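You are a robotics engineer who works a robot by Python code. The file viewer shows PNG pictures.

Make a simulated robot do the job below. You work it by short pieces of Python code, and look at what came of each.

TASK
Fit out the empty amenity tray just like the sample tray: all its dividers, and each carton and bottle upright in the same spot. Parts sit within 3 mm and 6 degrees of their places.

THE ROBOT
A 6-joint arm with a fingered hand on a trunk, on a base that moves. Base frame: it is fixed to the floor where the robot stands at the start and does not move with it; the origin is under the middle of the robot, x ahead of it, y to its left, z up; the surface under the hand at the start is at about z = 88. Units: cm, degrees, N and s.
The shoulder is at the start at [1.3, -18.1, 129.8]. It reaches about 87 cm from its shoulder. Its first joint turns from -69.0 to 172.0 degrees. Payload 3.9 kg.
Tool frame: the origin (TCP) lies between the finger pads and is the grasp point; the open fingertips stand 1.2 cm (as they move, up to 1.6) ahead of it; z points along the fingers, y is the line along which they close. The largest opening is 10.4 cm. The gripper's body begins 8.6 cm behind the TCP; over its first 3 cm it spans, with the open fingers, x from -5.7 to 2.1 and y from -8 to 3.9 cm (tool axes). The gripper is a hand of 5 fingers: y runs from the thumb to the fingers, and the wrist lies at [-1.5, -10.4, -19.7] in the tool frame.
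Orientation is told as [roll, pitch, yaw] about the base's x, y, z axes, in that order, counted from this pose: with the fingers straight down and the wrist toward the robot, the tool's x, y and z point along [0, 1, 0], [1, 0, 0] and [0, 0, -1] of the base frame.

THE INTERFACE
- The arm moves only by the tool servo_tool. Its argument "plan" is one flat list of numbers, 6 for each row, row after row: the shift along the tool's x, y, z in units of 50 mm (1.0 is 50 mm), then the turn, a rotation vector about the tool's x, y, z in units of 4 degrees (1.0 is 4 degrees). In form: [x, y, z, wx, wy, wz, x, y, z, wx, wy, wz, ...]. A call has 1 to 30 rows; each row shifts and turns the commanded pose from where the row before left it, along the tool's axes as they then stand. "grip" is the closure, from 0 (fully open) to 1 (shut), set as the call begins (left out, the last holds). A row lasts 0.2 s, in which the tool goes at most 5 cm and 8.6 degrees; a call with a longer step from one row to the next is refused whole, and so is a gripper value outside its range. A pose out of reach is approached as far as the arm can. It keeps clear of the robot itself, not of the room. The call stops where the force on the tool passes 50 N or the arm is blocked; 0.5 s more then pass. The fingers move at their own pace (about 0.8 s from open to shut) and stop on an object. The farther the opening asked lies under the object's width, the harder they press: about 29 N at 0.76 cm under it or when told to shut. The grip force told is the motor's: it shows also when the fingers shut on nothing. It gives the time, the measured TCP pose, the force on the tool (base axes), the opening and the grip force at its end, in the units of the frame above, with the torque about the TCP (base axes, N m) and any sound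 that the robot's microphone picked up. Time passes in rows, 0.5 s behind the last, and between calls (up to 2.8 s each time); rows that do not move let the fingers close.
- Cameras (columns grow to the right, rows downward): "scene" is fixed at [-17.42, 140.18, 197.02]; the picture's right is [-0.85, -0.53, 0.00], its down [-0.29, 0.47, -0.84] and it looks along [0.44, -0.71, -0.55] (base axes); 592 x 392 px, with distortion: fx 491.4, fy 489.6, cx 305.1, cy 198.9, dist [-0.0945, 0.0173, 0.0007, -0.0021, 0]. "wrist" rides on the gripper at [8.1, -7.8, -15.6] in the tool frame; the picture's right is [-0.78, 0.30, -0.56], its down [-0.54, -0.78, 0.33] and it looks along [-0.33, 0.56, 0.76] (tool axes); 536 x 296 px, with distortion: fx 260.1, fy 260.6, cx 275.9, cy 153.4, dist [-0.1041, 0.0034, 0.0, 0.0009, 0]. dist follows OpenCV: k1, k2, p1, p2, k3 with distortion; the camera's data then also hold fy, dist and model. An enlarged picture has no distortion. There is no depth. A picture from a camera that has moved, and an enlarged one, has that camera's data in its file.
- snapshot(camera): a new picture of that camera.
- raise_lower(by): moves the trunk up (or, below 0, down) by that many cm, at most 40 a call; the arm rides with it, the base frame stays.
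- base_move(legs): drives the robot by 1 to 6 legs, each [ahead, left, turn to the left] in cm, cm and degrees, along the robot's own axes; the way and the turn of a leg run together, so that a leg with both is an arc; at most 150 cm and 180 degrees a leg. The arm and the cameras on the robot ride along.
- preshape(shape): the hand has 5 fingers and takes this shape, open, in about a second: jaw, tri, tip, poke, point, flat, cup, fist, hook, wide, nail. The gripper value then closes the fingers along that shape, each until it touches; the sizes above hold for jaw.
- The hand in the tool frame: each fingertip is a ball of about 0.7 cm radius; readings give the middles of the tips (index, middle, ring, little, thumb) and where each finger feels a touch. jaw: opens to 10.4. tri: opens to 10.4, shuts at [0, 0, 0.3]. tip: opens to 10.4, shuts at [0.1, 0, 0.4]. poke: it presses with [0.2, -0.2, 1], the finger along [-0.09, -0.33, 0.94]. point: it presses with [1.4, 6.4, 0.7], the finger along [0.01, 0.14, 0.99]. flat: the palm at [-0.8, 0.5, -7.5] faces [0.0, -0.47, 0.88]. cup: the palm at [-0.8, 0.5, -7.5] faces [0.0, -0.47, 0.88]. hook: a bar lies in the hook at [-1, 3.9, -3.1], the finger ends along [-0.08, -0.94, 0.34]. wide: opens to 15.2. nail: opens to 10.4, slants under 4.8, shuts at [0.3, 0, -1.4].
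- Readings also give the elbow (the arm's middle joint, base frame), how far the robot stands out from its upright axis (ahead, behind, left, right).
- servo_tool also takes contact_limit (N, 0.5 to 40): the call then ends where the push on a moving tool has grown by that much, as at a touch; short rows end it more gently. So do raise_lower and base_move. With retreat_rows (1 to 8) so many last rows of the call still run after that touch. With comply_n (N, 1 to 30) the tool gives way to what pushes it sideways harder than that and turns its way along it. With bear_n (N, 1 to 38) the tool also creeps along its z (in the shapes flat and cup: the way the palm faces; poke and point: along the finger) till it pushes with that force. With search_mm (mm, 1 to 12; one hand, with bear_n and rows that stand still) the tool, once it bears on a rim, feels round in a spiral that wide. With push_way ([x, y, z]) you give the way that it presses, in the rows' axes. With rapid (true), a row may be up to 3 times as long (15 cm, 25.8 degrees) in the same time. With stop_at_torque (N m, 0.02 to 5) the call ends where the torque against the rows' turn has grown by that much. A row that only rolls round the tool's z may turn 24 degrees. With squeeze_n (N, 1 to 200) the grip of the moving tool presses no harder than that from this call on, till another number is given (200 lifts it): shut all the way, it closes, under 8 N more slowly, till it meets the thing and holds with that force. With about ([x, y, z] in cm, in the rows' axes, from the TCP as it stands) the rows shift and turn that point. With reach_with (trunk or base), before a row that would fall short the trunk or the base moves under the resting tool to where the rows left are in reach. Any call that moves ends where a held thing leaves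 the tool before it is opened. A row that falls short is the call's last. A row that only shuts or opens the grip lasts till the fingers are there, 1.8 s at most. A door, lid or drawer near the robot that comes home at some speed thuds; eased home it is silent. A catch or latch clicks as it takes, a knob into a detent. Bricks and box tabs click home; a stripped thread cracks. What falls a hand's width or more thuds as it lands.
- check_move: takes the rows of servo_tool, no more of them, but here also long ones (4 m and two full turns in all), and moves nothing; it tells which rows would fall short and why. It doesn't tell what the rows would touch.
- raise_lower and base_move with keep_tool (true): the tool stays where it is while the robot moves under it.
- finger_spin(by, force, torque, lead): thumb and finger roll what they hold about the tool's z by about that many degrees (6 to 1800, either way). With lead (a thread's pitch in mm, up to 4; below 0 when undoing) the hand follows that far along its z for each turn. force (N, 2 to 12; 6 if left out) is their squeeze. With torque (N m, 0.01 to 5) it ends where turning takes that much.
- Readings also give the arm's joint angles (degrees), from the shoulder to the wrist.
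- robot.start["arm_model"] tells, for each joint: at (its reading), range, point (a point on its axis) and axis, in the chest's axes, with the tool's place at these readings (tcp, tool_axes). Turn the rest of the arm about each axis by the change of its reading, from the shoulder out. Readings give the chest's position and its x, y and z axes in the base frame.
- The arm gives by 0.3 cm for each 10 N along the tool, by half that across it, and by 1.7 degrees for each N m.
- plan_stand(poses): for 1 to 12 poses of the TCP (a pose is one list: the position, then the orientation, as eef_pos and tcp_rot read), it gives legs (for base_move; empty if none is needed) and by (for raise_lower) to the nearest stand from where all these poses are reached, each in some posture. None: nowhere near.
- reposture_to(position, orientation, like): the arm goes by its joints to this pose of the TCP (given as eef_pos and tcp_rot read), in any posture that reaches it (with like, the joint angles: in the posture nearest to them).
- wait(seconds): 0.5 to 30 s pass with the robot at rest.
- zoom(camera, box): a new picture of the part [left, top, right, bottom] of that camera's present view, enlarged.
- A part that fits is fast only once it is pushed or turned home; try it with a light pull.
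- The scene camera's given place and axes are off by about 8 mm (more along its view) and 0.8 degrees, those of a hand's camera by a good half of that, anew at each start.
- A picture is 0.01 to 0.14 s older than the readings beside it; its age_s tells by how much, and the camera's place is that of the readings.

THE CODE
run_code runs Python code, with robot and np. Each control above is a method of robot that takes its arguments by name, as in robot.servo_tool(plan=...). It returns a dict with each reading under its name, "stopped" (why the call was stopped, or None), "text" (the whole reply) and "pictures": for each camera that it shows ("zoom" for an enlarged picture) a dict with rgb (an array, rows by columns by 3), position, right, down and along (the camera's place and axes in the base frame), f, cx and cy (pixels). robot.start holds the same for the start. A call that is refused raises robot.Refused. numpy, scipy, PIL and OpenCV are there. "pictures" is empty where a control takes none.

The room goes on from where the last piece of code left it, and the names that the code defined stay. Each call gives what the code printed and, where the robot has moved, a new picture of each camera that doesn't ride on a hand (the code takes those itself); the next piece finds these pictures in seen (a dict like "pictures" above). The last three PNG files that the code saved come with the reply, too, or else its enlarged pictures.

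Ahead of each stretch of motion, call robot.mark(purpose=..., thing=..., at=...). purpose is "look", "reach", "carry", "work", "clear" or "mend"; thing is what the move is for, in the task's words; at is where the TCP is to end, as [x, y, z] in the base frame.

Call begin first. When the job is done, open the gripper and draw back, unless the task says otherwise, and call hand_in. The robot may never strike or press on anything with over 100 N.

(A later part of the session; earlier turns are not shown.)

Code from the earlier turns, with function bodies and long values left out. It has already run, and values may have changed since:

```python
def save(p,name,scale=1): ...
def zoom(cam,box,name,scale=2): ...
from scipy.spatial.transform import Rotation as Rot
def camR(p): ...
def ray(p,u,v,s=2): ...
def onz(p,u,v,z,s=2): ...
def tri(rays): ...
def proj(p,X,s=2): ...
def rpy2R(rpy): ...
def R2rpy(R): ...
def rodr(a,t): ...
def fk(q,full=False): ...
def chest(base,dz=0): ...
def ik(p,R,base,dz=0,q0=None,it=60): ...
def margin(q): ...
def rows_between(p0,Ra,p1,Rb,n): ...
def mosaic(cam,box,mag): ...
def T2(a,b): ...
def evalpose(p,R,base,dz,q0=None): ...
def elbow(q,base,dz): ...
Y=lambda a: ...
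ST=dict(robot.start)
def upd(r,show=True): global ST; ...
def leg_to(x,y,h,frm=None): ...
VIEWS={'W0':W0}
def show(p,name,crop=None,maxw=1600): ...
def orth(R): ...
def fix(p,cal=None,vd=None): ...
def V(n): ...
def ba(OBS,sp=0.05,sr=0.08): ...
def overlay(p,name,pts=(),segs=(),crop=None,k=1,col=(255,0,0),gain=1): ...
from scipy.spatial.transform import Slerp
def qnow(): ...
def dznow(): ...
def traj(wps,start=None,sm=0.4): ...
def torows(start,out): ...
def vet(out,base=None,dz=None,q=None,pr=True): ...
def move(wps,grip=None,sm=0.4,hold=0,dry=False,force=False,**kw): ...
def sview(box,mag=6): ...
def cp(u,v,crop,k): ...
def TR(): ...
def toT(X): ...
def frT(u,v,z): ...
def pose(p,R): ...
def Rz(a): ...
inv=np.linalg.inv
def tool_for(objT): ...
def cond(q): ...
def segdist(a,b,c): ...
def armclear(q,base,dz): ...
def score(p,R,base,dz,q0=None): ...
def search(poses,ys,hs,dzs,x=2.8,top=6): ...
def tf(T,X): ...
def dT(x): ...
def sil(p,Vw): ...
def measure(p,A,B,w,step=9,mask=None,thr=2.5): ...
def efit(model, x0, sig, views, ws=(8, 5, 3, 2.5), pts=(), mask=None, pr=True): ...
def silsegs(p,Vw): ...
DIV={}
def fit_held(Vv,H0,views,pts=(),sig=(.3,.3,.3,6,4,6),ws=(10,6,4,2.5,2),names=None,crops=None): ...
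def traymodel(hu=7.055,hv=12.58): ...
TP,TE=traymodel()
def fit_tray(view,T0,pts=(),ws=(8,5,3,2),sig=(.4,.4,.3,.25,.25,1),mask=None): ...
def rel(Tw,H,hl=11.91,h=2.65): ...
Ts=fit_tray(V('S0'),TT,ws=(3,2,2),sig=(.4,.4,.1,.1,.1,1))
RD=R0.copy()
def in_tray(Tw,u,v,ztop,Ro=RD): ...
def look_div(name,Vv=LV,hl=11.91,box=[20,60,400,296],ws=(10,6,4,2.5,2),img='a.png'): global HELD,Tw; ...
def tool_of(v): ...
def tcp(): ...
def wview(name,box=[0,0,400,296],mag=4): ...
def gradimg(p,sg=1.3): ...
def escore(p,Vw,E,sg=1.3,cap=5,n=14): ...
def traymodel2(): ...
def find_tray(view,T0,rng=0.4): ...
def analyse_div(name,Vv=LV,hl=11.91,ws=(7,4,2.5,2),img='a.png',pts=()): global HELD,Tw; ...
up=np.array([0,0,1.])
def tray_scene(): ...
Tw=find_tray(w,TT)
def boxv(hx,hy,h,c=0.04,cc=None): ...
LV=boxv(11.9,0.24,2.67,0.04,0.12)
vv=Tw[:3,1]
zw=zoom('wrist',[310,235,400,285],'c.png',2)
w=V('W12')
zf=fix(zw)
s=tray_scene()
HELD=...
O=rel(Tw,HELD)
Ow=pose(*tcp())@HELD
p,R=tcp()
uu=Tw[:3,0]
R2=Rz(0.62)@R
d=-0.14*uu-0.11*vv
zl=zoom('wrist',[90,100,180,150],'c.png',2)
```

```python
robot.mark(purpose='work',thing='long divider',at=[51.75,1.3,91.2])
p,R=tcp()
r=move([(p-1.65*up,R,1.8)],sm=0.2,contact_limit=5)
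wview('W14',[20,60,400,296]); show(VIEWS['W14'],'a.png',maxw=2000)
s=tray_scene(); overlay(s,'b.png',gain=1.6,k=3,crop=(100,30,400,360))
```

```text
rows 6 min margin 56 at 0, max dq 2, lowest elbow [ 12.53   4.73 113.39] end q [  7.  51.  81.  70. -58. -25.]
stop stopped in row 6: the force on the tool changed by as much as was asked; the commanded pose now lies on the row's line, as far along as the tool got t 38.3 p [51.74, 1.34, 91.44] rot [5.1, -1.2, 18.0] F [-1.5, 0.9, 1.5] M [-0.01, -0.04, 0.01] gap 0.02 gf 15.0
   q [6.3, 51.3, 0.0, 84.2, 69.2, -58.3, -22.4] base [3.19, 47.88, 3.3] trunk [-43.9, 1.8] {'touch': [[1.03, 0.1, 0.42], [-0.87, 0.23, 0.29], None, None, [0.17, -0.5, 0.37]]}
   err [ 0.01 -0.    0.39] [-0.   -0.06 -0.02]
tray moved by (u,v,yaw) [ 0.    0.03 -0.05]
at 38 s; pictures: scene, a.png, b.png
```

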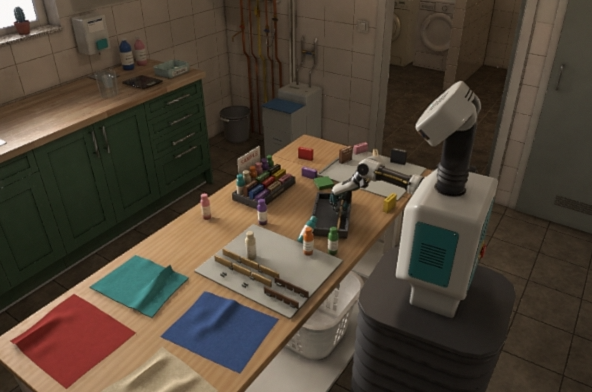

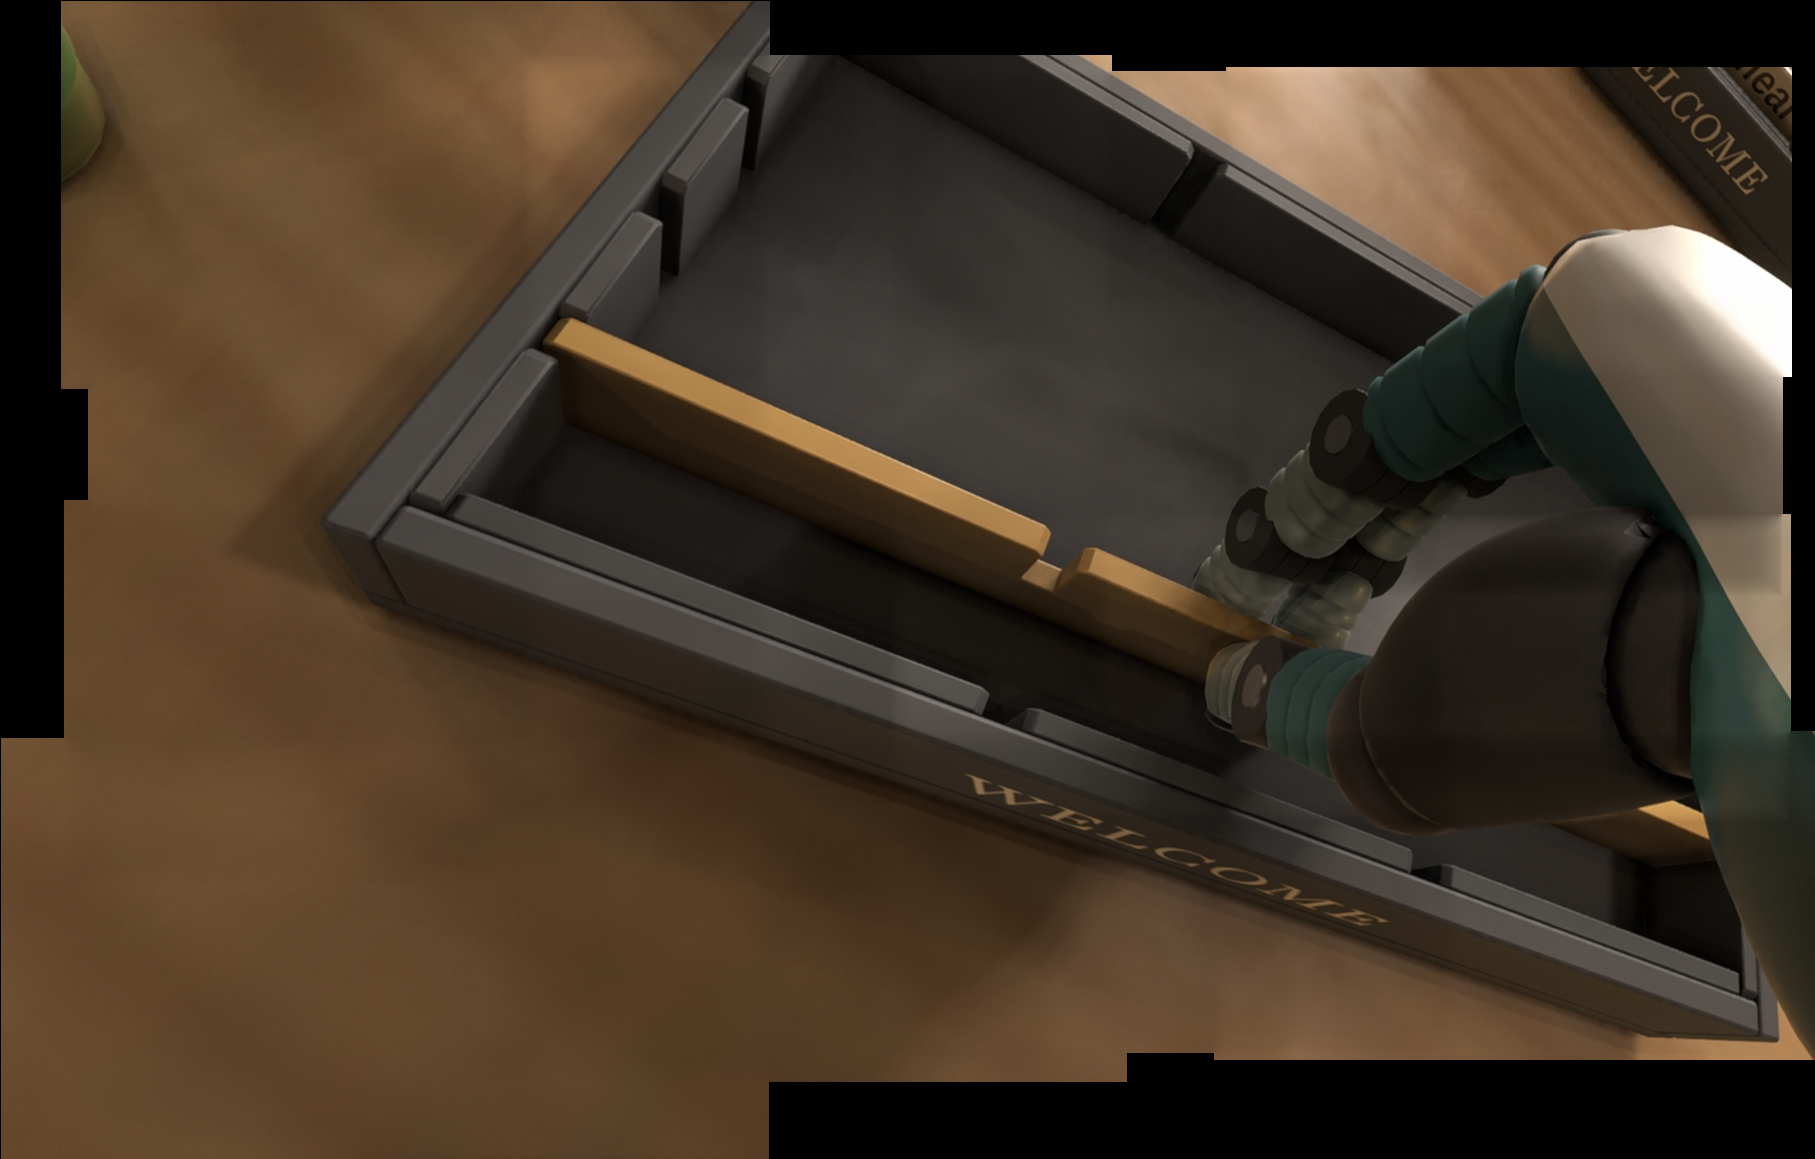

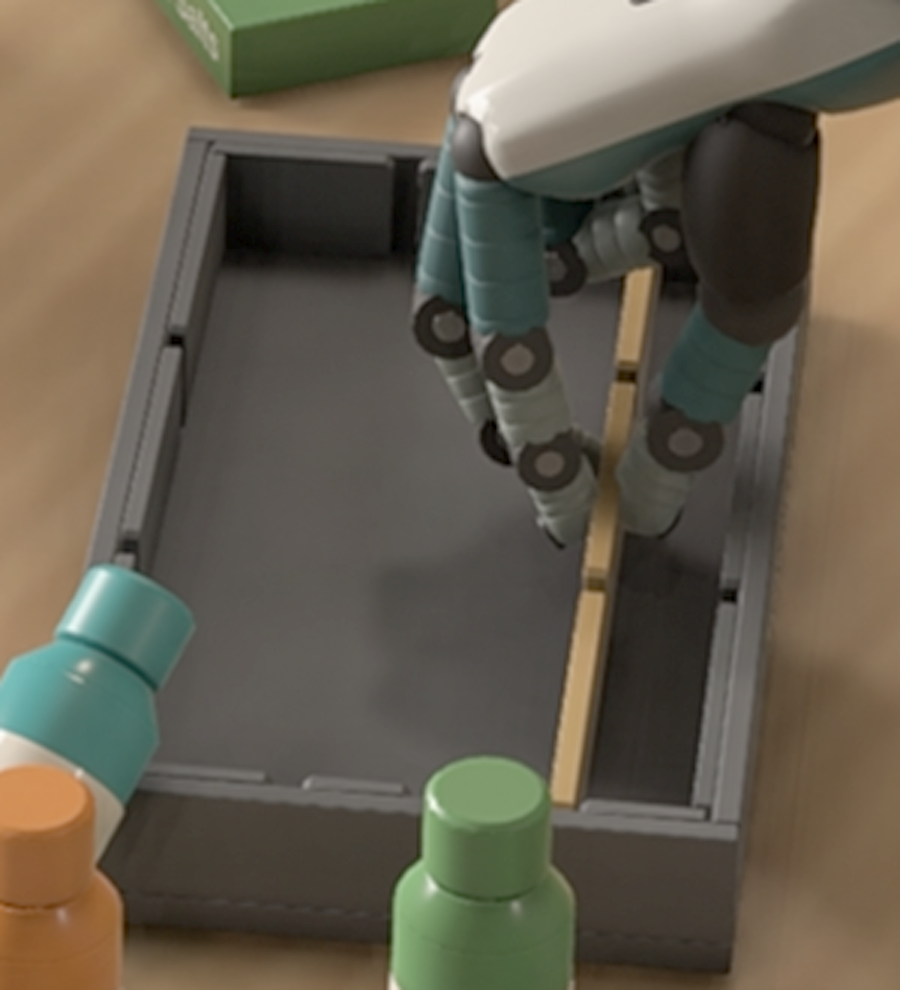

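```python
robot.mark(purpose='clear',thing='long divider',at=[51.75,1.3,96])
p,R=tcp()
r=upd(robot.servo_tool(plan=[0]*6,grip=0.87)); print(r['fingertips'])
robot.mark(purpose='reach',thing='long divider',at=[63.7,47.4,91.3])
c=DIV['L2'][:3,3]; g=np.array([c[0]+0.1,c[1]+0.05,91.3])
wps=[(p+[0,0,2.5],R,7),([52.5,5,103],Y(20)),([57,25,103.5],Y(45),22),([63,46.5,102],Y(78),22),(g+[0,0,3],Y(82.5),14)]
out=move(wps,dry=True)
print([np.round(score(*o,ST['robot x, y, heading'],dznow())[0]).tolist() for o in out[::2]], score(g,Y(82.5),ST['robot x, y, heading'],dznow()))
```

```text
stop None t 39.7 p [51.83, 1.36, 91.26] rot [5.1, -1.2, 18.1] F [0.1, 0.4, -0.1] M [0.02, 0.0, 0.0] gap 1.45 gf 0.0
   q [6.2, 51.3, 0.0, 84.2, 69.3, -58.2, -22.5] base [3.19, 47.88, 3.3] trunk [-43.9, 1.8] {}
[[0.86, 1.35, 0.34], [-0.79, 1.39, 0.28], [-2.52, -0.69, -5.84], [-3.73, -0.82, -6.4], [0.07, -1.52, 0.32]]
rows 20 min margin 12 at 13, max dq 8, lowest elbow [ 23.89  20.42 107.83] end q [ 52.  -9.  47.  30. -87. -71.]
every row is in reach
fingertips at the last pose, as now bent (base frame): [[62.9, 48.8, 94.0], [64.5, 48.6, 94.1], [65.9, 46.3, 100.2], [67.1, 46.1, 100.9], [63.3, 45.8, 94.1]]
[[56.0, 7.0, 11.0], [56.0, 7.0, 14.0], [46.0, 6.0, 20.0], [40.0, 7.0, 18.0], [27.0, 9.0, 14.0], [17.0, 10.0, 10.0], [12.0, 12.0, 10.0], [13.0, 11.0, 12.0], [14.0, 8.0, 14.0], [14.0, 6.0, 9.0]] ((np.float64(14.634044384006785), np.float64(4.235205128860846), np.float64(5.3914215632708276)), array([ 52.68,  -8.37,  39.45,  30.6 , -81.7 , -74.61]))
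at 40 s; pictures: scene
```

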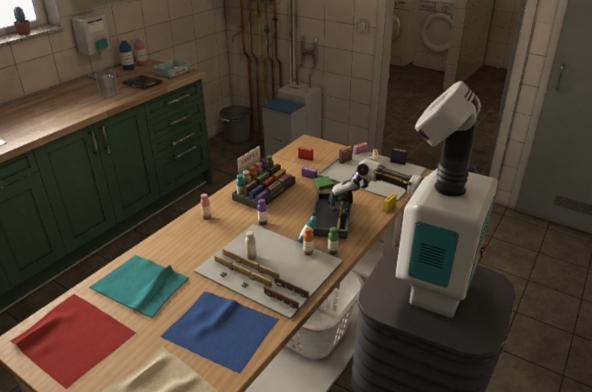

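```python
r=move(wps); print(r['fingertips'])
s=tray_scene(); overlay(s,'c.png',gain=1.6,k=3,crop=(100,30,400,360))
r=move([(g,Y(82.5),6)],grip=0.82,sm=0.2)
r=upd(robot.servo_tool(plan=[0]*6,grip=1.0,squeeze_n=15)); print(r['fingertips'])
```

```text
rows 20 min margin 12 at 13, max dq 8, lowest elbow [ 23.89  20.42 107.83] end q [ 52.  -9.  47.  30. -87. -71.]
stop None t 44.2 p [63.5, 47.29, 94.29] rot [0.0, 0.0, 82.7] F [0.5, 0.3, 0.0] M [0.02, 0.04, 0.02] gap 1.45 gf 0.0
   q [50.9, -9.2, 0.0, 49.0, 29.3, -88.2, -70.7] base [3.19, 47.88, 3.3] trunk [-43.9, 1.8] {}
   err [-0.3  -0.12 -0.01] [0.  0.  0.2]
[[0.86, 1.35, 0.34], [-0.79, 1.39, 0.28], [-2.48, -0.75, -5.43], [-3.6, -0.78, -6.16], [0.07, -1.52, 0.32]]
tray moved by (u,v,yaw) [ 0.07  0.01 -0.46]
rows 4 min margin 14 at 0, max dq 3, lowest elbow [ 32.39  36.51 115.42] end q [ 53.  -8.  39.  31. -82. -75.]
stop None t 46.2 p [63.88, 47.3, 91.22] rot [0.0, 0.0, 82.6] F [0.4, 0.2, 0.9] M [0.05, 0.01, 0.02] gap 1.95 gf 0.1
   q [52.7, -8.6, 0.0, 40.2, 30.2, -82.2, -74.3] base [3.19, 47.88, 3.3] trunk [-43.9, 1.8] {}
   err [ 0.08 -0.11 -0.08] [0.  0.  0.1]
stop None t 47.6 p [63.87, 47.32, 91.2] rot [0.0, 0.0, 82.6] F [-0.3, 0.0, -0.2] M [-0.01, 0.0, -0.04] gap 0.24 gf 14.9
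   q [52.8, -8.6, 0.0, 40.1, 30.2, -82.2, -74.3] base [3.19, 47.88, 3.3] trunk [-43.9, 1.8] {'touch': [[0.86, 0.04, 0.37], [-0.88, 0.18, 0.3], None, None, [-0.06, -0.47, 0.18]]}
[[0.93, 0.52, 0.4], [-0.91, 0.71, 0.36], [-2.43, -0.72, -5.84], [-3.6, -0.83, -6.45], [0.06, -0.92, 0.23]]
at 48 s; pictures: scene, c.png
```

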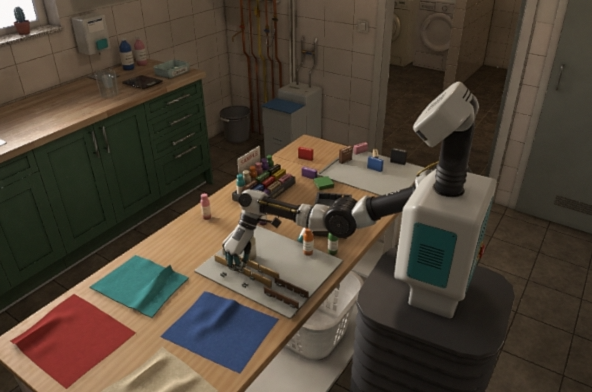

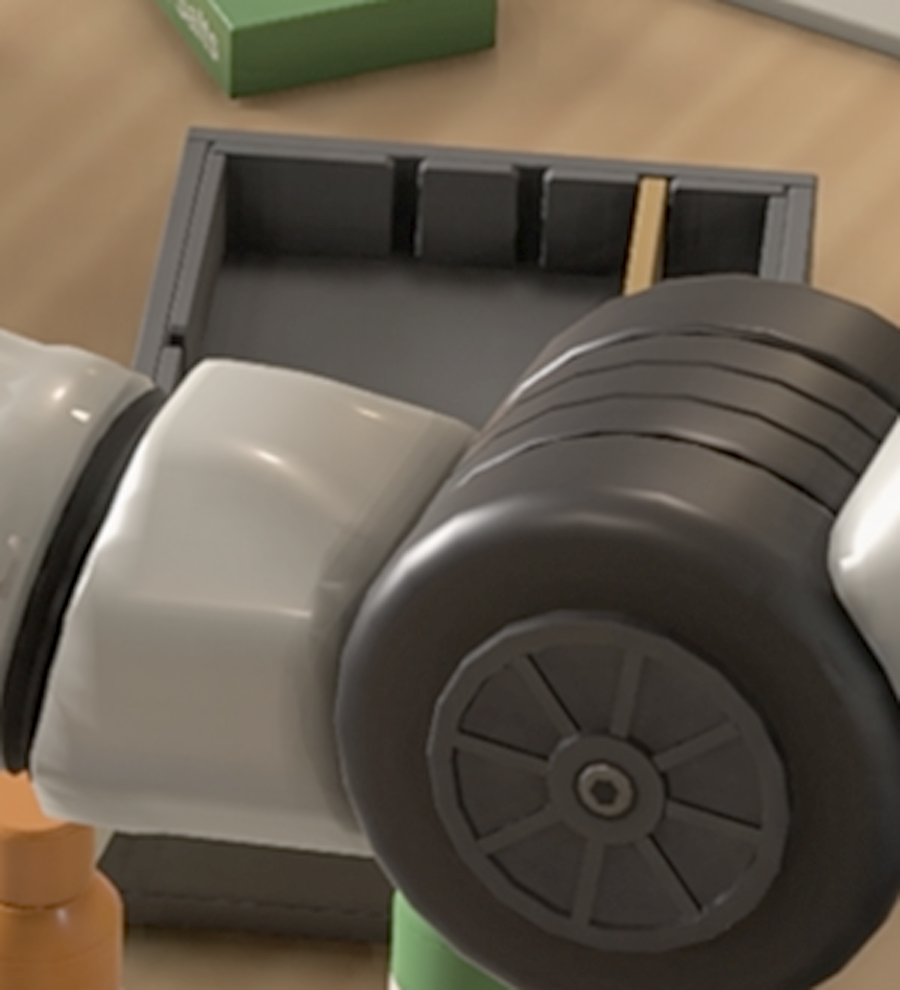

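```python
def div_pose(u,vr,zr,tilt,hl=11.9):
    # right (-x) bottom corner at (u,vr,zr); tilt>0: left end higher
    Rt=Rot.from_rotvec([tilt,0,0],degrees=True).as_matrix()@RD
    return pose(np.array([u,vr,zr])-Rt@np.array([-hl,0,2.67]),Rt)
TT=pose([54.93,2.9,91.78],Rz(23.4))
HELD=pose([0.2,-0.05,-0.45],Rot.from_rotvec([2,0,-6.1],degrees=True).as_matrix())
ph,Rh=tool_for(TT@div_pose(-0.74,-11.85,0.7,2.0)); print(ph,R2rpy(Rh))
robot.mark(purpose='carry',thing='long divider',at=[float(x) for x in ph-[0,0,3.7]])
p,R=tcp()
wps=[(p+[0,0,2],R,5),(p+[0,0,6],R,12),([63,47.5,104.3],Y(78)),([56.5,15,104.5],Y(27),22),(ph+[0,0,6],Rh),(ph,Rh,12)]
r=move(wps)
def find_held(Vv,H0,w,rng=(4,4),views=None):
    Tt=pose(*tcp()); c=[]
    E=sil(w,tf(Tt@H0,Vv))
    for rz in np.arange(-rng[0],rng[0]+.1,0.5):
        for ry in np.arange(-rng[1],rng[1]+.1,1.):
            for dy in(-.15,0,.15):
                for dx in(-.24,-.12,0,.12,.24):
                    H=H0@dT(np.array([dx,dy,0,0,ry,rz])); c.append((escore(w,tf(Tt@H,Vv),E,2.2,5,n=24),H))
    c.sort(key=lambda a:-a[0]); best=None
    for _,H in c[:6]:
        x=efit(lambda x:(tf(Tt@H@dT(x),Vv),None),np.zeros(6),(.15,.15,.15,2,1,1),[w],ws=(6,4,2.5,2),pr=False); H=H@dT(x)
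        sc=escore(w,tf(Tt@H,Vv),sil(w,tf(Tt@H,Vv)),1.3,8,n=40)
        if best is None or sc>best[0]: best=(sc,H)
    return best[1]
def scene_u(O,Vv,hl,s):
    x=efit(lambda x:(tf(Ts@dT(x)@O,Vv),None),np.zeros(6),(.2,.03,.1,.05,2,1),[s],ws=(4,3,2),pr=False); O2=dT(x)@O
    print('scene says: +end',tf(O2,[hl,0,2.67]),'-end',tf(O2,[-hl,0,2.67])); return O2
def look(name,Vv=LV,hl=11.9,rng=(4,4),box=[20,60,400,296]):
    global Tw,HELD
    wview(name,box); w=V(name); Tw=find_tray(w,TT); HELD=fit_held(Vv,find_held(Vv,HELD,w,rng),[w],ws=(2.5,2),sig=(.15,.15,.15,2,2,2)); O=rel(Tw,HELD,hl,2.67)
    Vw=tf(Tw,TP); overlay(w,'a.png',segs=[(Vw[i],Vw[j],(0,255,0)) for i,j in TE]+silsegs(w,tf(pose(*tcp())@HELD,Vv)),gain=1.5)
    s=tray_scene(); O2=scene_u(O,Vv,hl,s); overlay(s,'b.png',segs=silsegs(s,tf(Ts@O,Vv)),gain=1.6,k=3,crop=(100,20,400,360))
    return O
O=look('W15')
```

```text
[54.39  2.4  95.11] [ 2.1  -1.78 17.23]
rows 22 min margin 11 at 8, max dq 8, lowest elbow [ 25.17  21.15 108.53] end q [ 11.  50.  86.  63. -62. -19.]
stop None t 53.2 p [54.23, 2.45, 95.24] rot [2.0, -1.8, 17.1] F [0.6, -0.1, -1.2] M [0.0, 0.03, 0.02] gap 0.07 gf 15.2
   q [9.8, 50.2, 0.0, 88.7, 62.0, -61.7, -16.3] base [3.19, 47.88, 3.3] trunk [-43.9, 1.8] {'touch': [[0.59, 0.08, 0.41], [-0.89, 0.15, 0.28], None, None, [-0.05, -0.31, 0.26]]}
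   err [-0.16  0.05  0.13] [-0.09 -0.05 -0.13]
tray 2.78 [54.94  2.92 91.68] [-0.01  0.07 23.43]
fit [(74, 0.11, 0.93)] []
held [ 0.17 -0.05 -0.35] [ 3.2  -1.56 -4.05]
in tray: +end bottom [-0.51 11.9   1.25]  -end bottom [ -1.4  -11.88   1.15]  top mid [-0.9  -0.    3.87] axis down [-0.02  0.01 -1.  ]
tray moved by (u,v,yaw) [ 0.01  0.02 -0.03]
scene says: +end [-0.38 11.9   0.87] -end [ -1.32 -11.88   0.79]
at 53 s; pictures: scene, a.png, b.png
```

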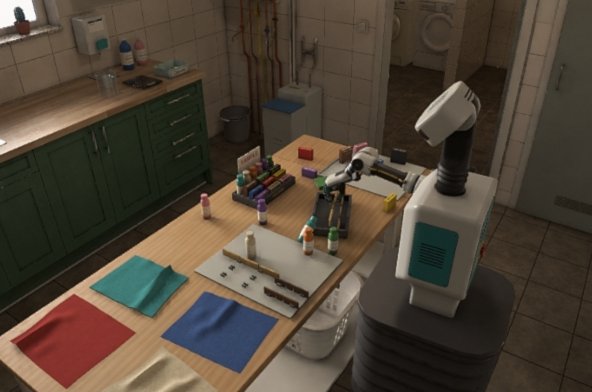

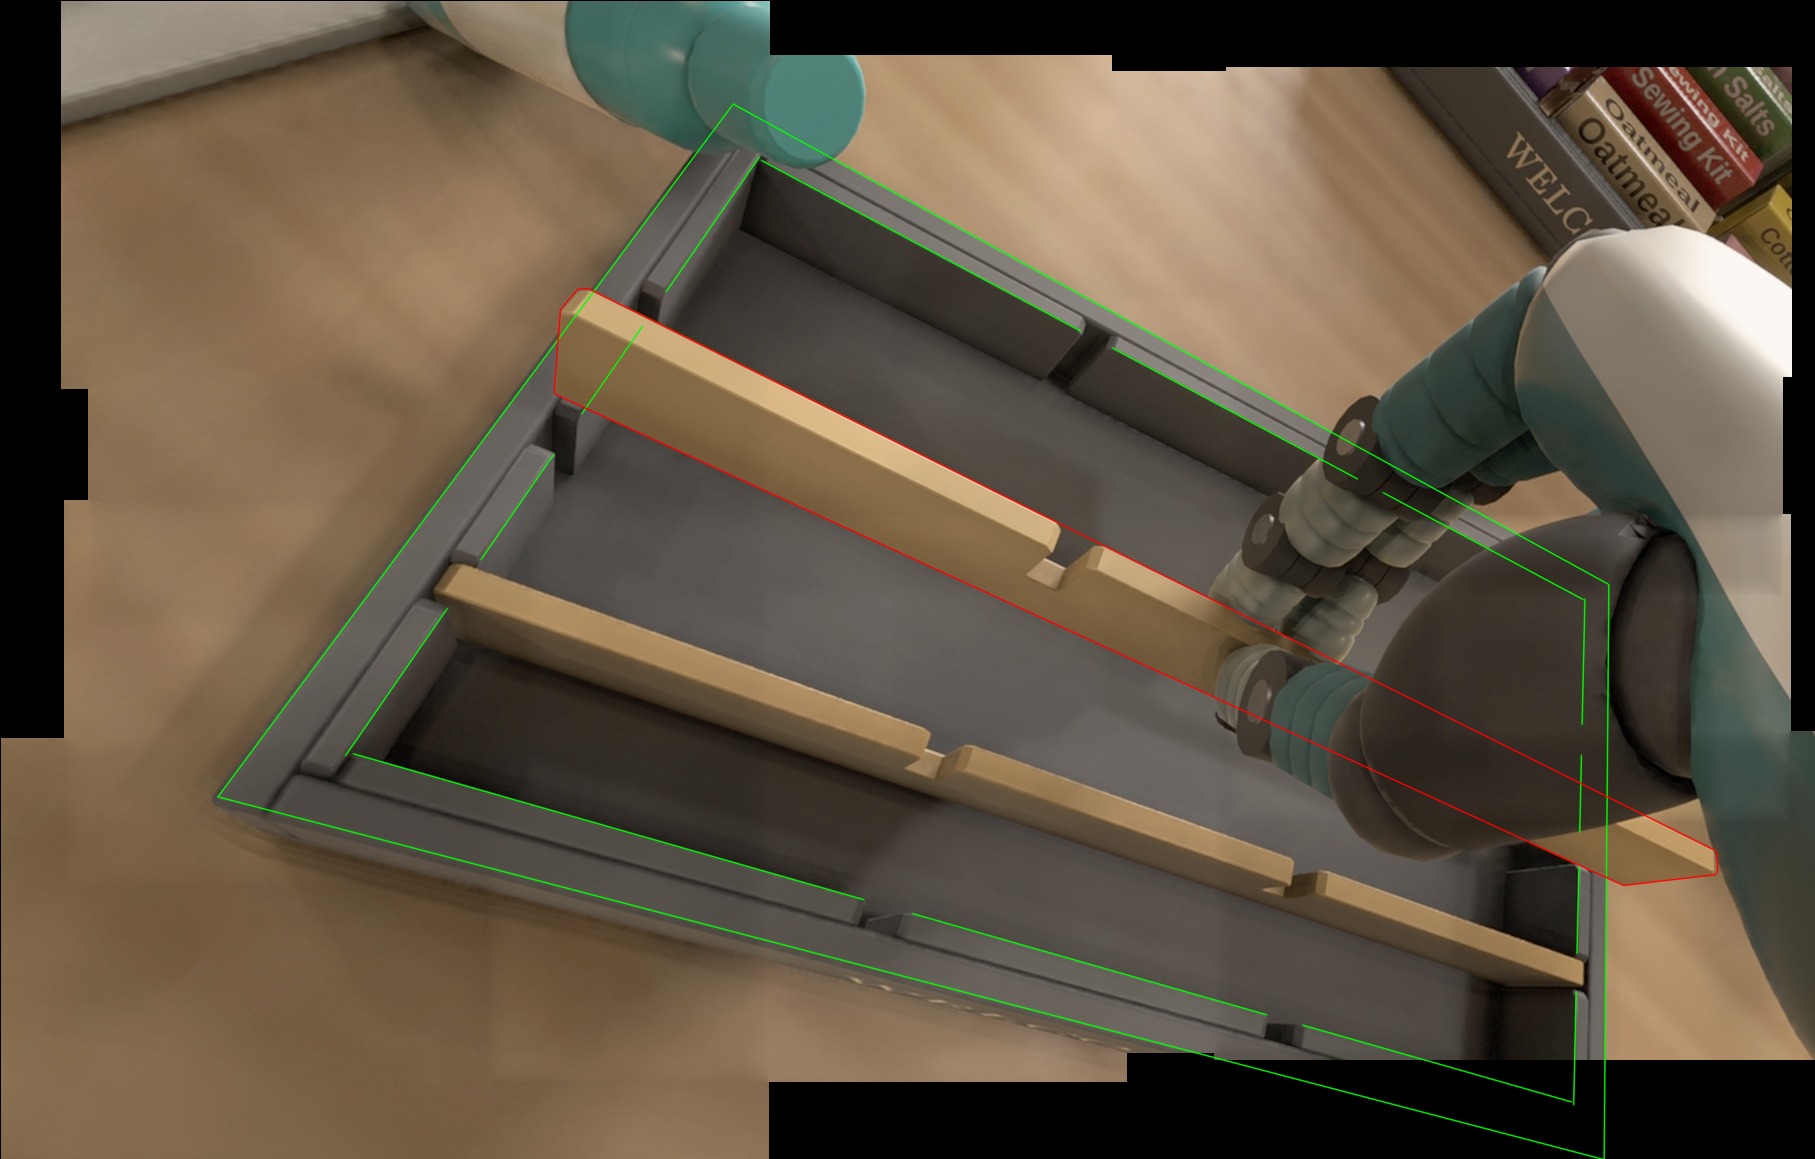

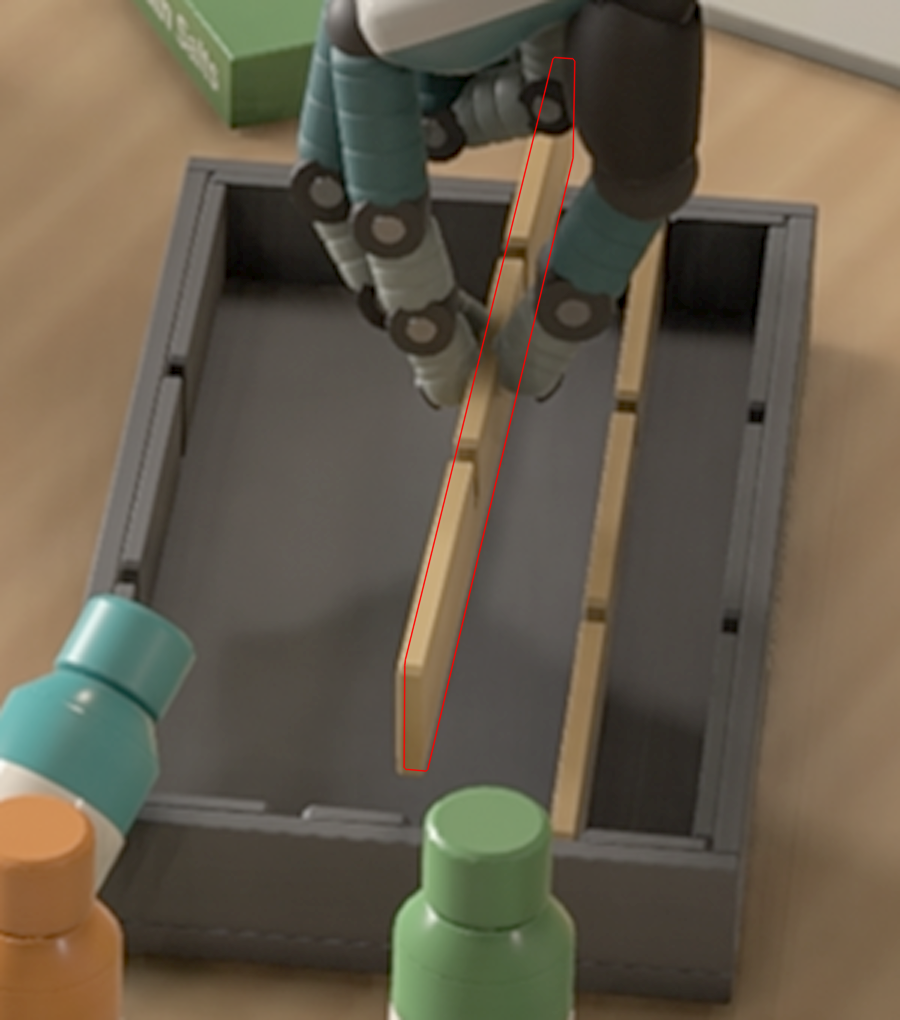

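```python
def relcam(v,T):
    Ti=inv(T); q=dict(v); q.update(position=tf(Ti,v['position']),right=Ti[:3,:3]@v['right'],down=Ti[:3,:3]@v['down'],along=Ti[:3,:3]@v['along']); return q
def joint(O,Vv,hl,w,s,ws=(4,3,2,2),h=2.67):
    vs=[relcam(w,Tw),relcam(s,Ts)]
    x=efit(lambda x:(tf(O@dT(x),Vv),None),np.zeros(6),(.2,.2,.3,2,1,1),vs,ws=ws); O=O@dT(x)
    print('joint: +end bottom',tf(O,[hl,0,h]),' -end bottom',tf(O,[-hl,0,h]),' top mid',O[:3,3],'down',O[:3,2].round(3)); return O
w=V('W15'); s=sview([290,180,389,246])
O1=pose([-3.54,0,0],RD)
for vs in ([relcam(w,Tw)],[relcam(s,Ts)]):
    E=[(0,1),(2,3)]
    x=efit(lambda x:(np.array([[x[0]-.22,11.5,x[2]],[x[1]-.22,-11.5,x[2]],[x[0]+.22,11.5,x[2]],[x[1]+.22,-11.5,x[2]]]),E),[-3.54,-3.54,0],[.2,.2,.02],vs,ws=(3,2,2)); print('seated',x)
O=joint(O,LV,11.9,w,s)
overlay(relcam(s,Ts),'b.png',segs=silsegs(relcam(s,Ts),tf(O,LV)),gain=1.6,k=3,crop=(100,20,400,360))
overlay(relcam(w,Tw),'a.png',segs=silsegs(relcam(w,Tw),tf(O,LV)),gain=1.6,k=1,crop=(400,200,1800,1000))
```

```text
fit [(76, 0.66, 0.54)] []
seated [-3.55 -3.54  0.01]
fit [(41, 0.61, 0.88)] []
seated [-3.48 -3.54  0.  ]
fit [(73, 0.23, 0.93), (45, 0.37, 0.91)] []
joint: +end bottom [-0.37 11.95  0.94]  -end bottom [ -1.43 -11.82   1.18]  top mid [-0.82  0.09  3.73] down [-0.03 -0.01 -1.  ]
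at 53 s; pictures: b.png, a.png
```

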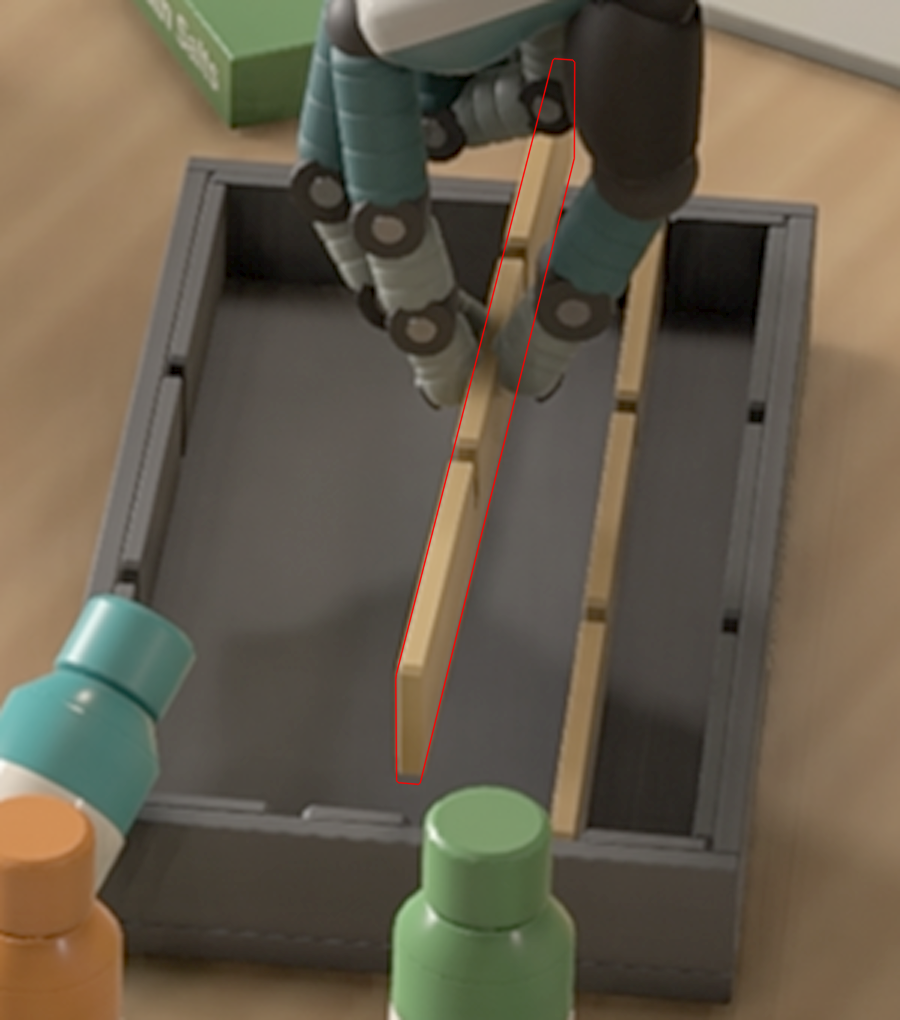

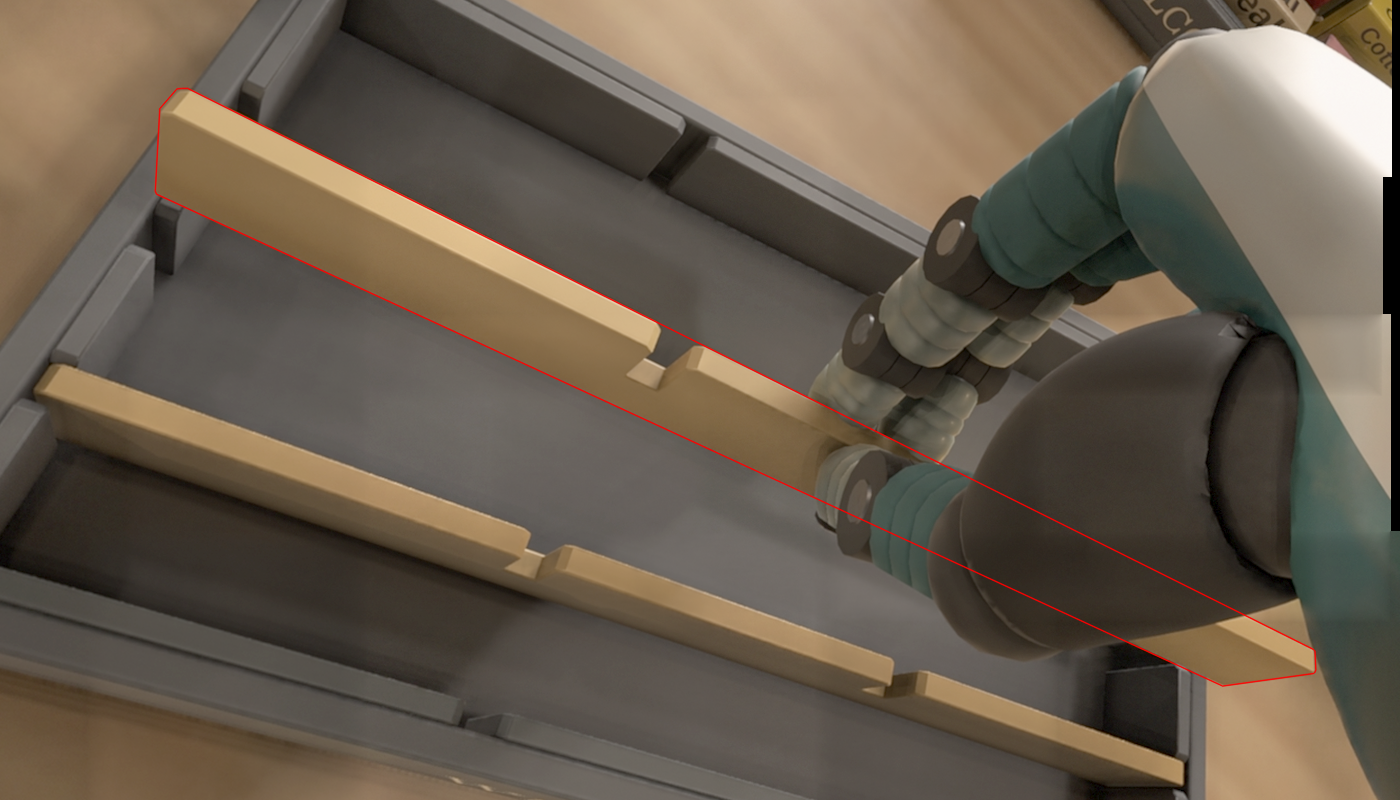

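```python
def avgT(A,B,t=0.5): return pose(A[:3,3]*(1-t)+B[:3,3]*t,Slerp([0,1],Rot.from_matrix([A[:3,:3],B[:3,:3]]))(t).as_matrix())
def setO(O):
    global HELD
    HELD=inv(pose(*tcp()))@Tw@O
Om=inv(Tw)@pose(*tcp())@HELD; setO(avgT(Om,O,0.4))
r=move([tool_for(Tw@div_pose(-0.74,-11.84,0.45,2.3))+(2,8),tool_for(Tw@div_pose(-0.74,-11.84,-0.45,2.3))+(1.8,)],sm=0.2,contact_limit=5)
def look(name,Vv=LV,hl=11.9,rng=(3,4),box=[20,60,400,296]):
    global Tw,HELD,s
    wview(name,box); w=V(name); Tw=find_tray(w,TT); HELD=fit_held(Vv,find_held(Vv,HELD,w,rng),[w],ws=(2.5,2),sig=(.15,.15,.15,2,2,2)); Om=rel(Tw,HELD,hl,2.67)
    s=tray_scene(); Oj=joint(Om,Vv,hl,w,s); O=avgT(Om,Oj,0.4); setO(O); rel(Tw,HELD,hl,2.67)
    Vw=tf(Tw,TP); overlay(w,'a.png',segs=[(Vw[i],Vw[j],(0,255,0)) for i,j in TE]+silsegs(w,tf(Tw@O,Vv)),gain=1.5)
    overlay(s,'b.png',segs=silsegs(s,tf(Ts@O,Vv)),gain=1.6,k=3,crop=(100,20,400,360))
    return O
O=look('W16')
```

```text
rows 6 min margin 53 at 2, max dq 3, lowest elbow [ 14.37   5.33 113.39] end q [ 12.  49.  82.  68. -61. -25.]
stop None t 54.8 p [54.43, 2.53, 94.18] rot [4.6, -3.5, 19.0] F [-0.5, 0.4, 0.3] M [0.05, 0.01, 0.02] gap 0.06 gf 15.4
   q [11.2, 49.8, 0.0, 84.6, 67.6, -61.1, -22.1] base [3.19, 47.88, 3.3] trunk [-43.9, 1.8] {'touch': [[0.67, 0.15, 0.46], [-0.93, 0.2, 0.32], None, None, [0.01, -0.45, 0.35]]}
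   err [0.05 0.11 0.11] [ 0.41 -0.25 -0.34]
tray 2.69 [54.74  2.95 91.79] [ 0.08  0.05 23.34]
fit [(73, 0.18, 0.93)] []
held [ 0.17 -0.04 -0.34] [ 3.43 -1.83 -3.32]
in tray: +end bottom [-0.46 11.97  0.73]  -end bottom [ -0.75 -11.8   -0.34]  top mid [-0.62 -0.03  2.86] axis down [ 0.01  0.04 -1.  ]
tray moved by (u,v,yaw) [ 0.01  0.03 -0.04]
fit [(70, 0.2, 0.94), (46, 0.6, 0.85)] []
joint: +end bottom [-0.32 12.05  0.43]  -end bottom [ -0.8  -11.73  -0.28]  top mid [-0.55  0.08  2.75] down [-0.    0.03 -1.  ]
in tray: +end bottom [-0.4  12.    0.61]  -end bottom [ -0.77 -11.77  -0.32]  top mid [-0.59  0.01  2.81] axis down [ 0.    0.04 -1.  ]
at 55 s; pictures: scene, a.png, b.png
```

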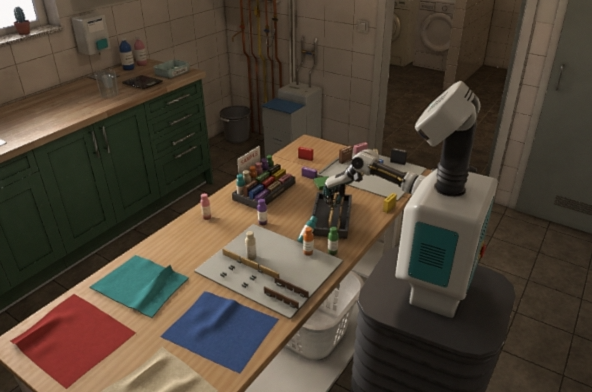

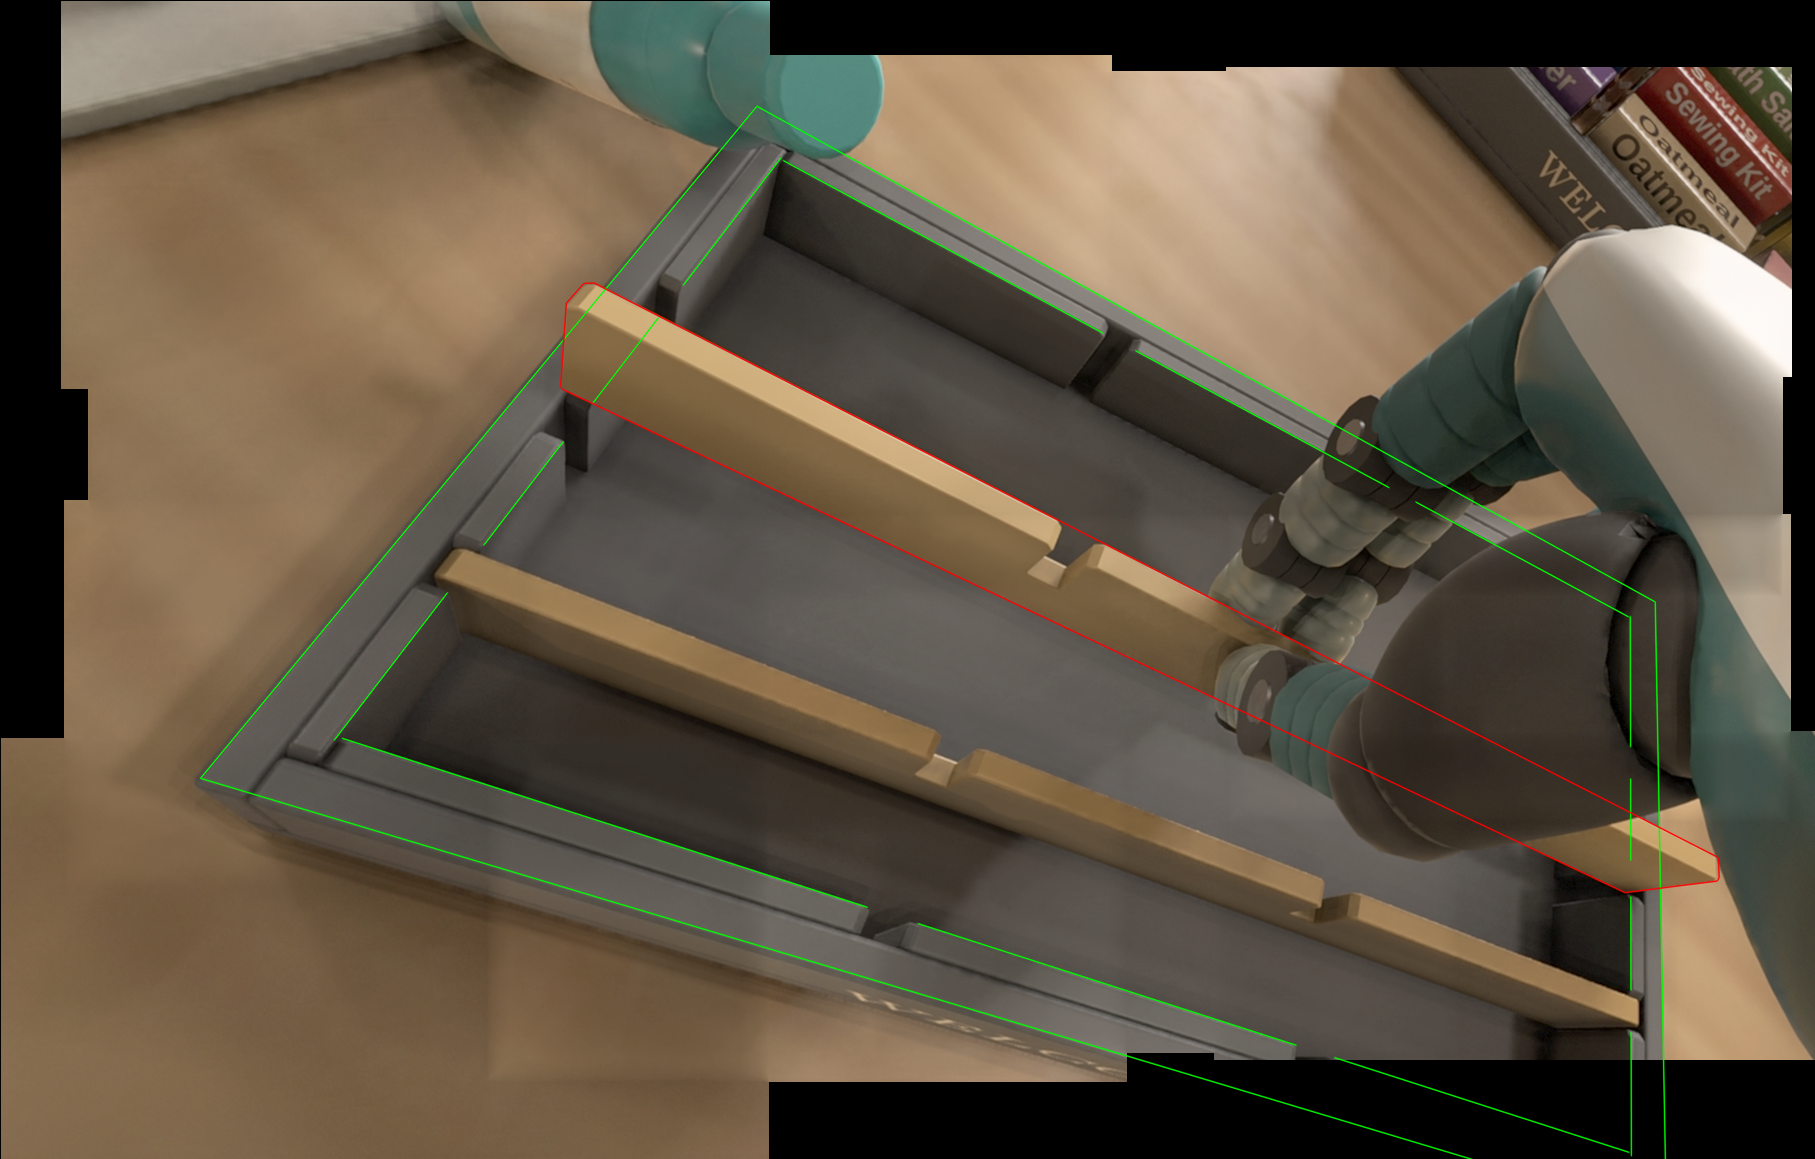

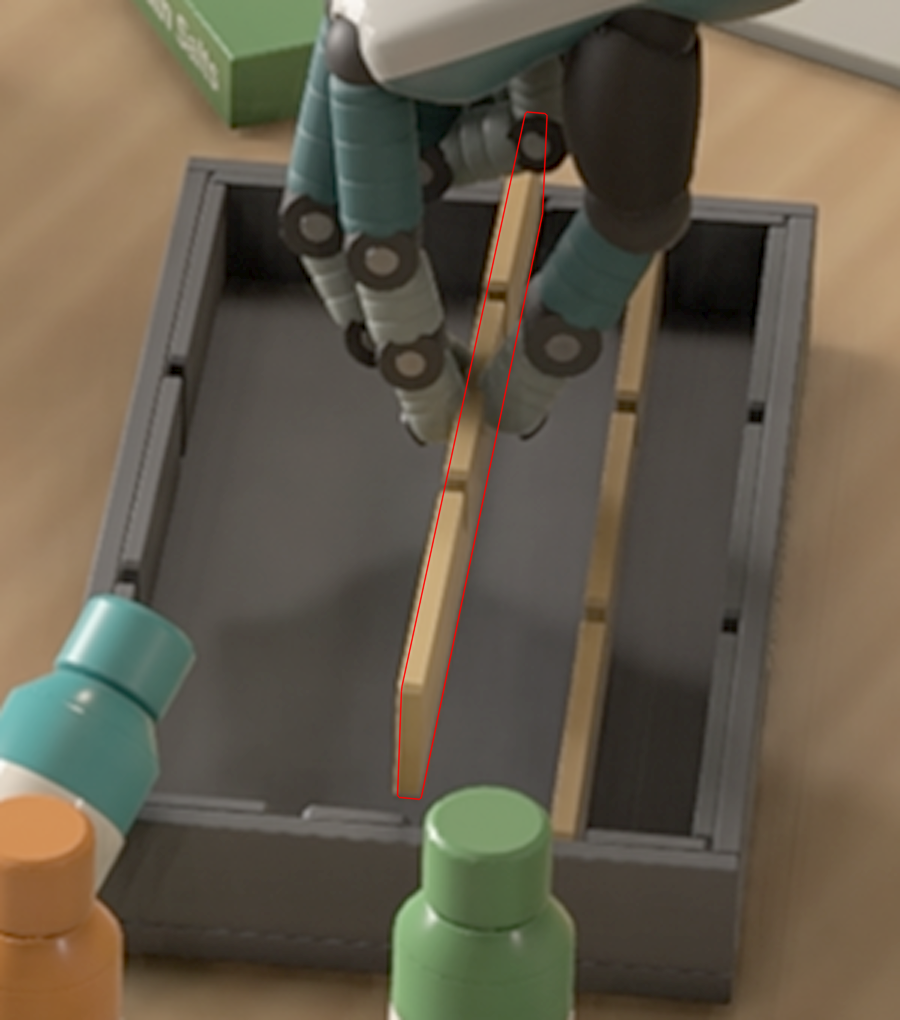

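```python
r=move([tool_for(Tw@div_pose(-0.75,-11.91,-0.6,2.1))+(1,4),tool_for(Tw@div_pose(-0.75,-11.93,-1.2,1.6))+(1.6,)],sm=0.2,contact_limit=5)
O=look('W17')
```

```text
rows 6 min margin 54 at 2, max dq 2, lowest elbow [ 14.21   5.45 113.18] end q [ 12.  49.  81.  69. -61. -26.]
stop None t 56.4 p [54.34, 2.46, 93.28] rot [3.8, -3.2, 20.0] F [0.1, 2.2, -0.2] M [0.03, 0.0, -0.02] gap 0.01 gf 14.9
   q [11.7, 48.6, 0.0, 83.0, 66.9, -61.1, -24.6] base [3.19, 47.88, 3.3] trunk [-43.9, 1.8] {'touch': [[0.89, 0.15, 0.38], [-0.89, 0.16, 0.37], None, None, [-0.04, -0.37, 0.29]]}
   err [ 0.14  0.08 -0.01] [-0.23  0.14 -0.03]
tray 2.92 [54.97  2.9  91.77] [-0.26 -0.03 23.24]
fit [(73, 0.13, 0.92)] []
held [ 0.25 -0.07 -0.31] [ 3.08 -1.5  -3.32]
in tray: +end bottom [-0.83 11.92 -0.36]  -end bottom [ -0.78 -11.85  -1.38]  top mid [-0.82 -0.08  1.8 ] axis down [ 0.    0.04 -1.  ]
tray moved by (u,v,yaw) [ 0.01  0.02 -0.03]
fit [(73, 0.18, 0.92), (45, 0.69, 0.73)] []
joint: +end bottom [-0.71 11.98 -0.61]  -end bottom [ -0.81 -11.81  -1.34]  top mid [-0.75  0.01  1.69] down [-0.    0.03 -1.  ]
in tray: +end bottom [-0.79 11.95 -0.46]  -end bottom [ -0.79 -11.84  -1.36]  top mid [-0.79 -0.05  1.76] axis down [ 0.    0.04 -1.  ]
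at 56 s; pictures: scene, a.png, b.png
```

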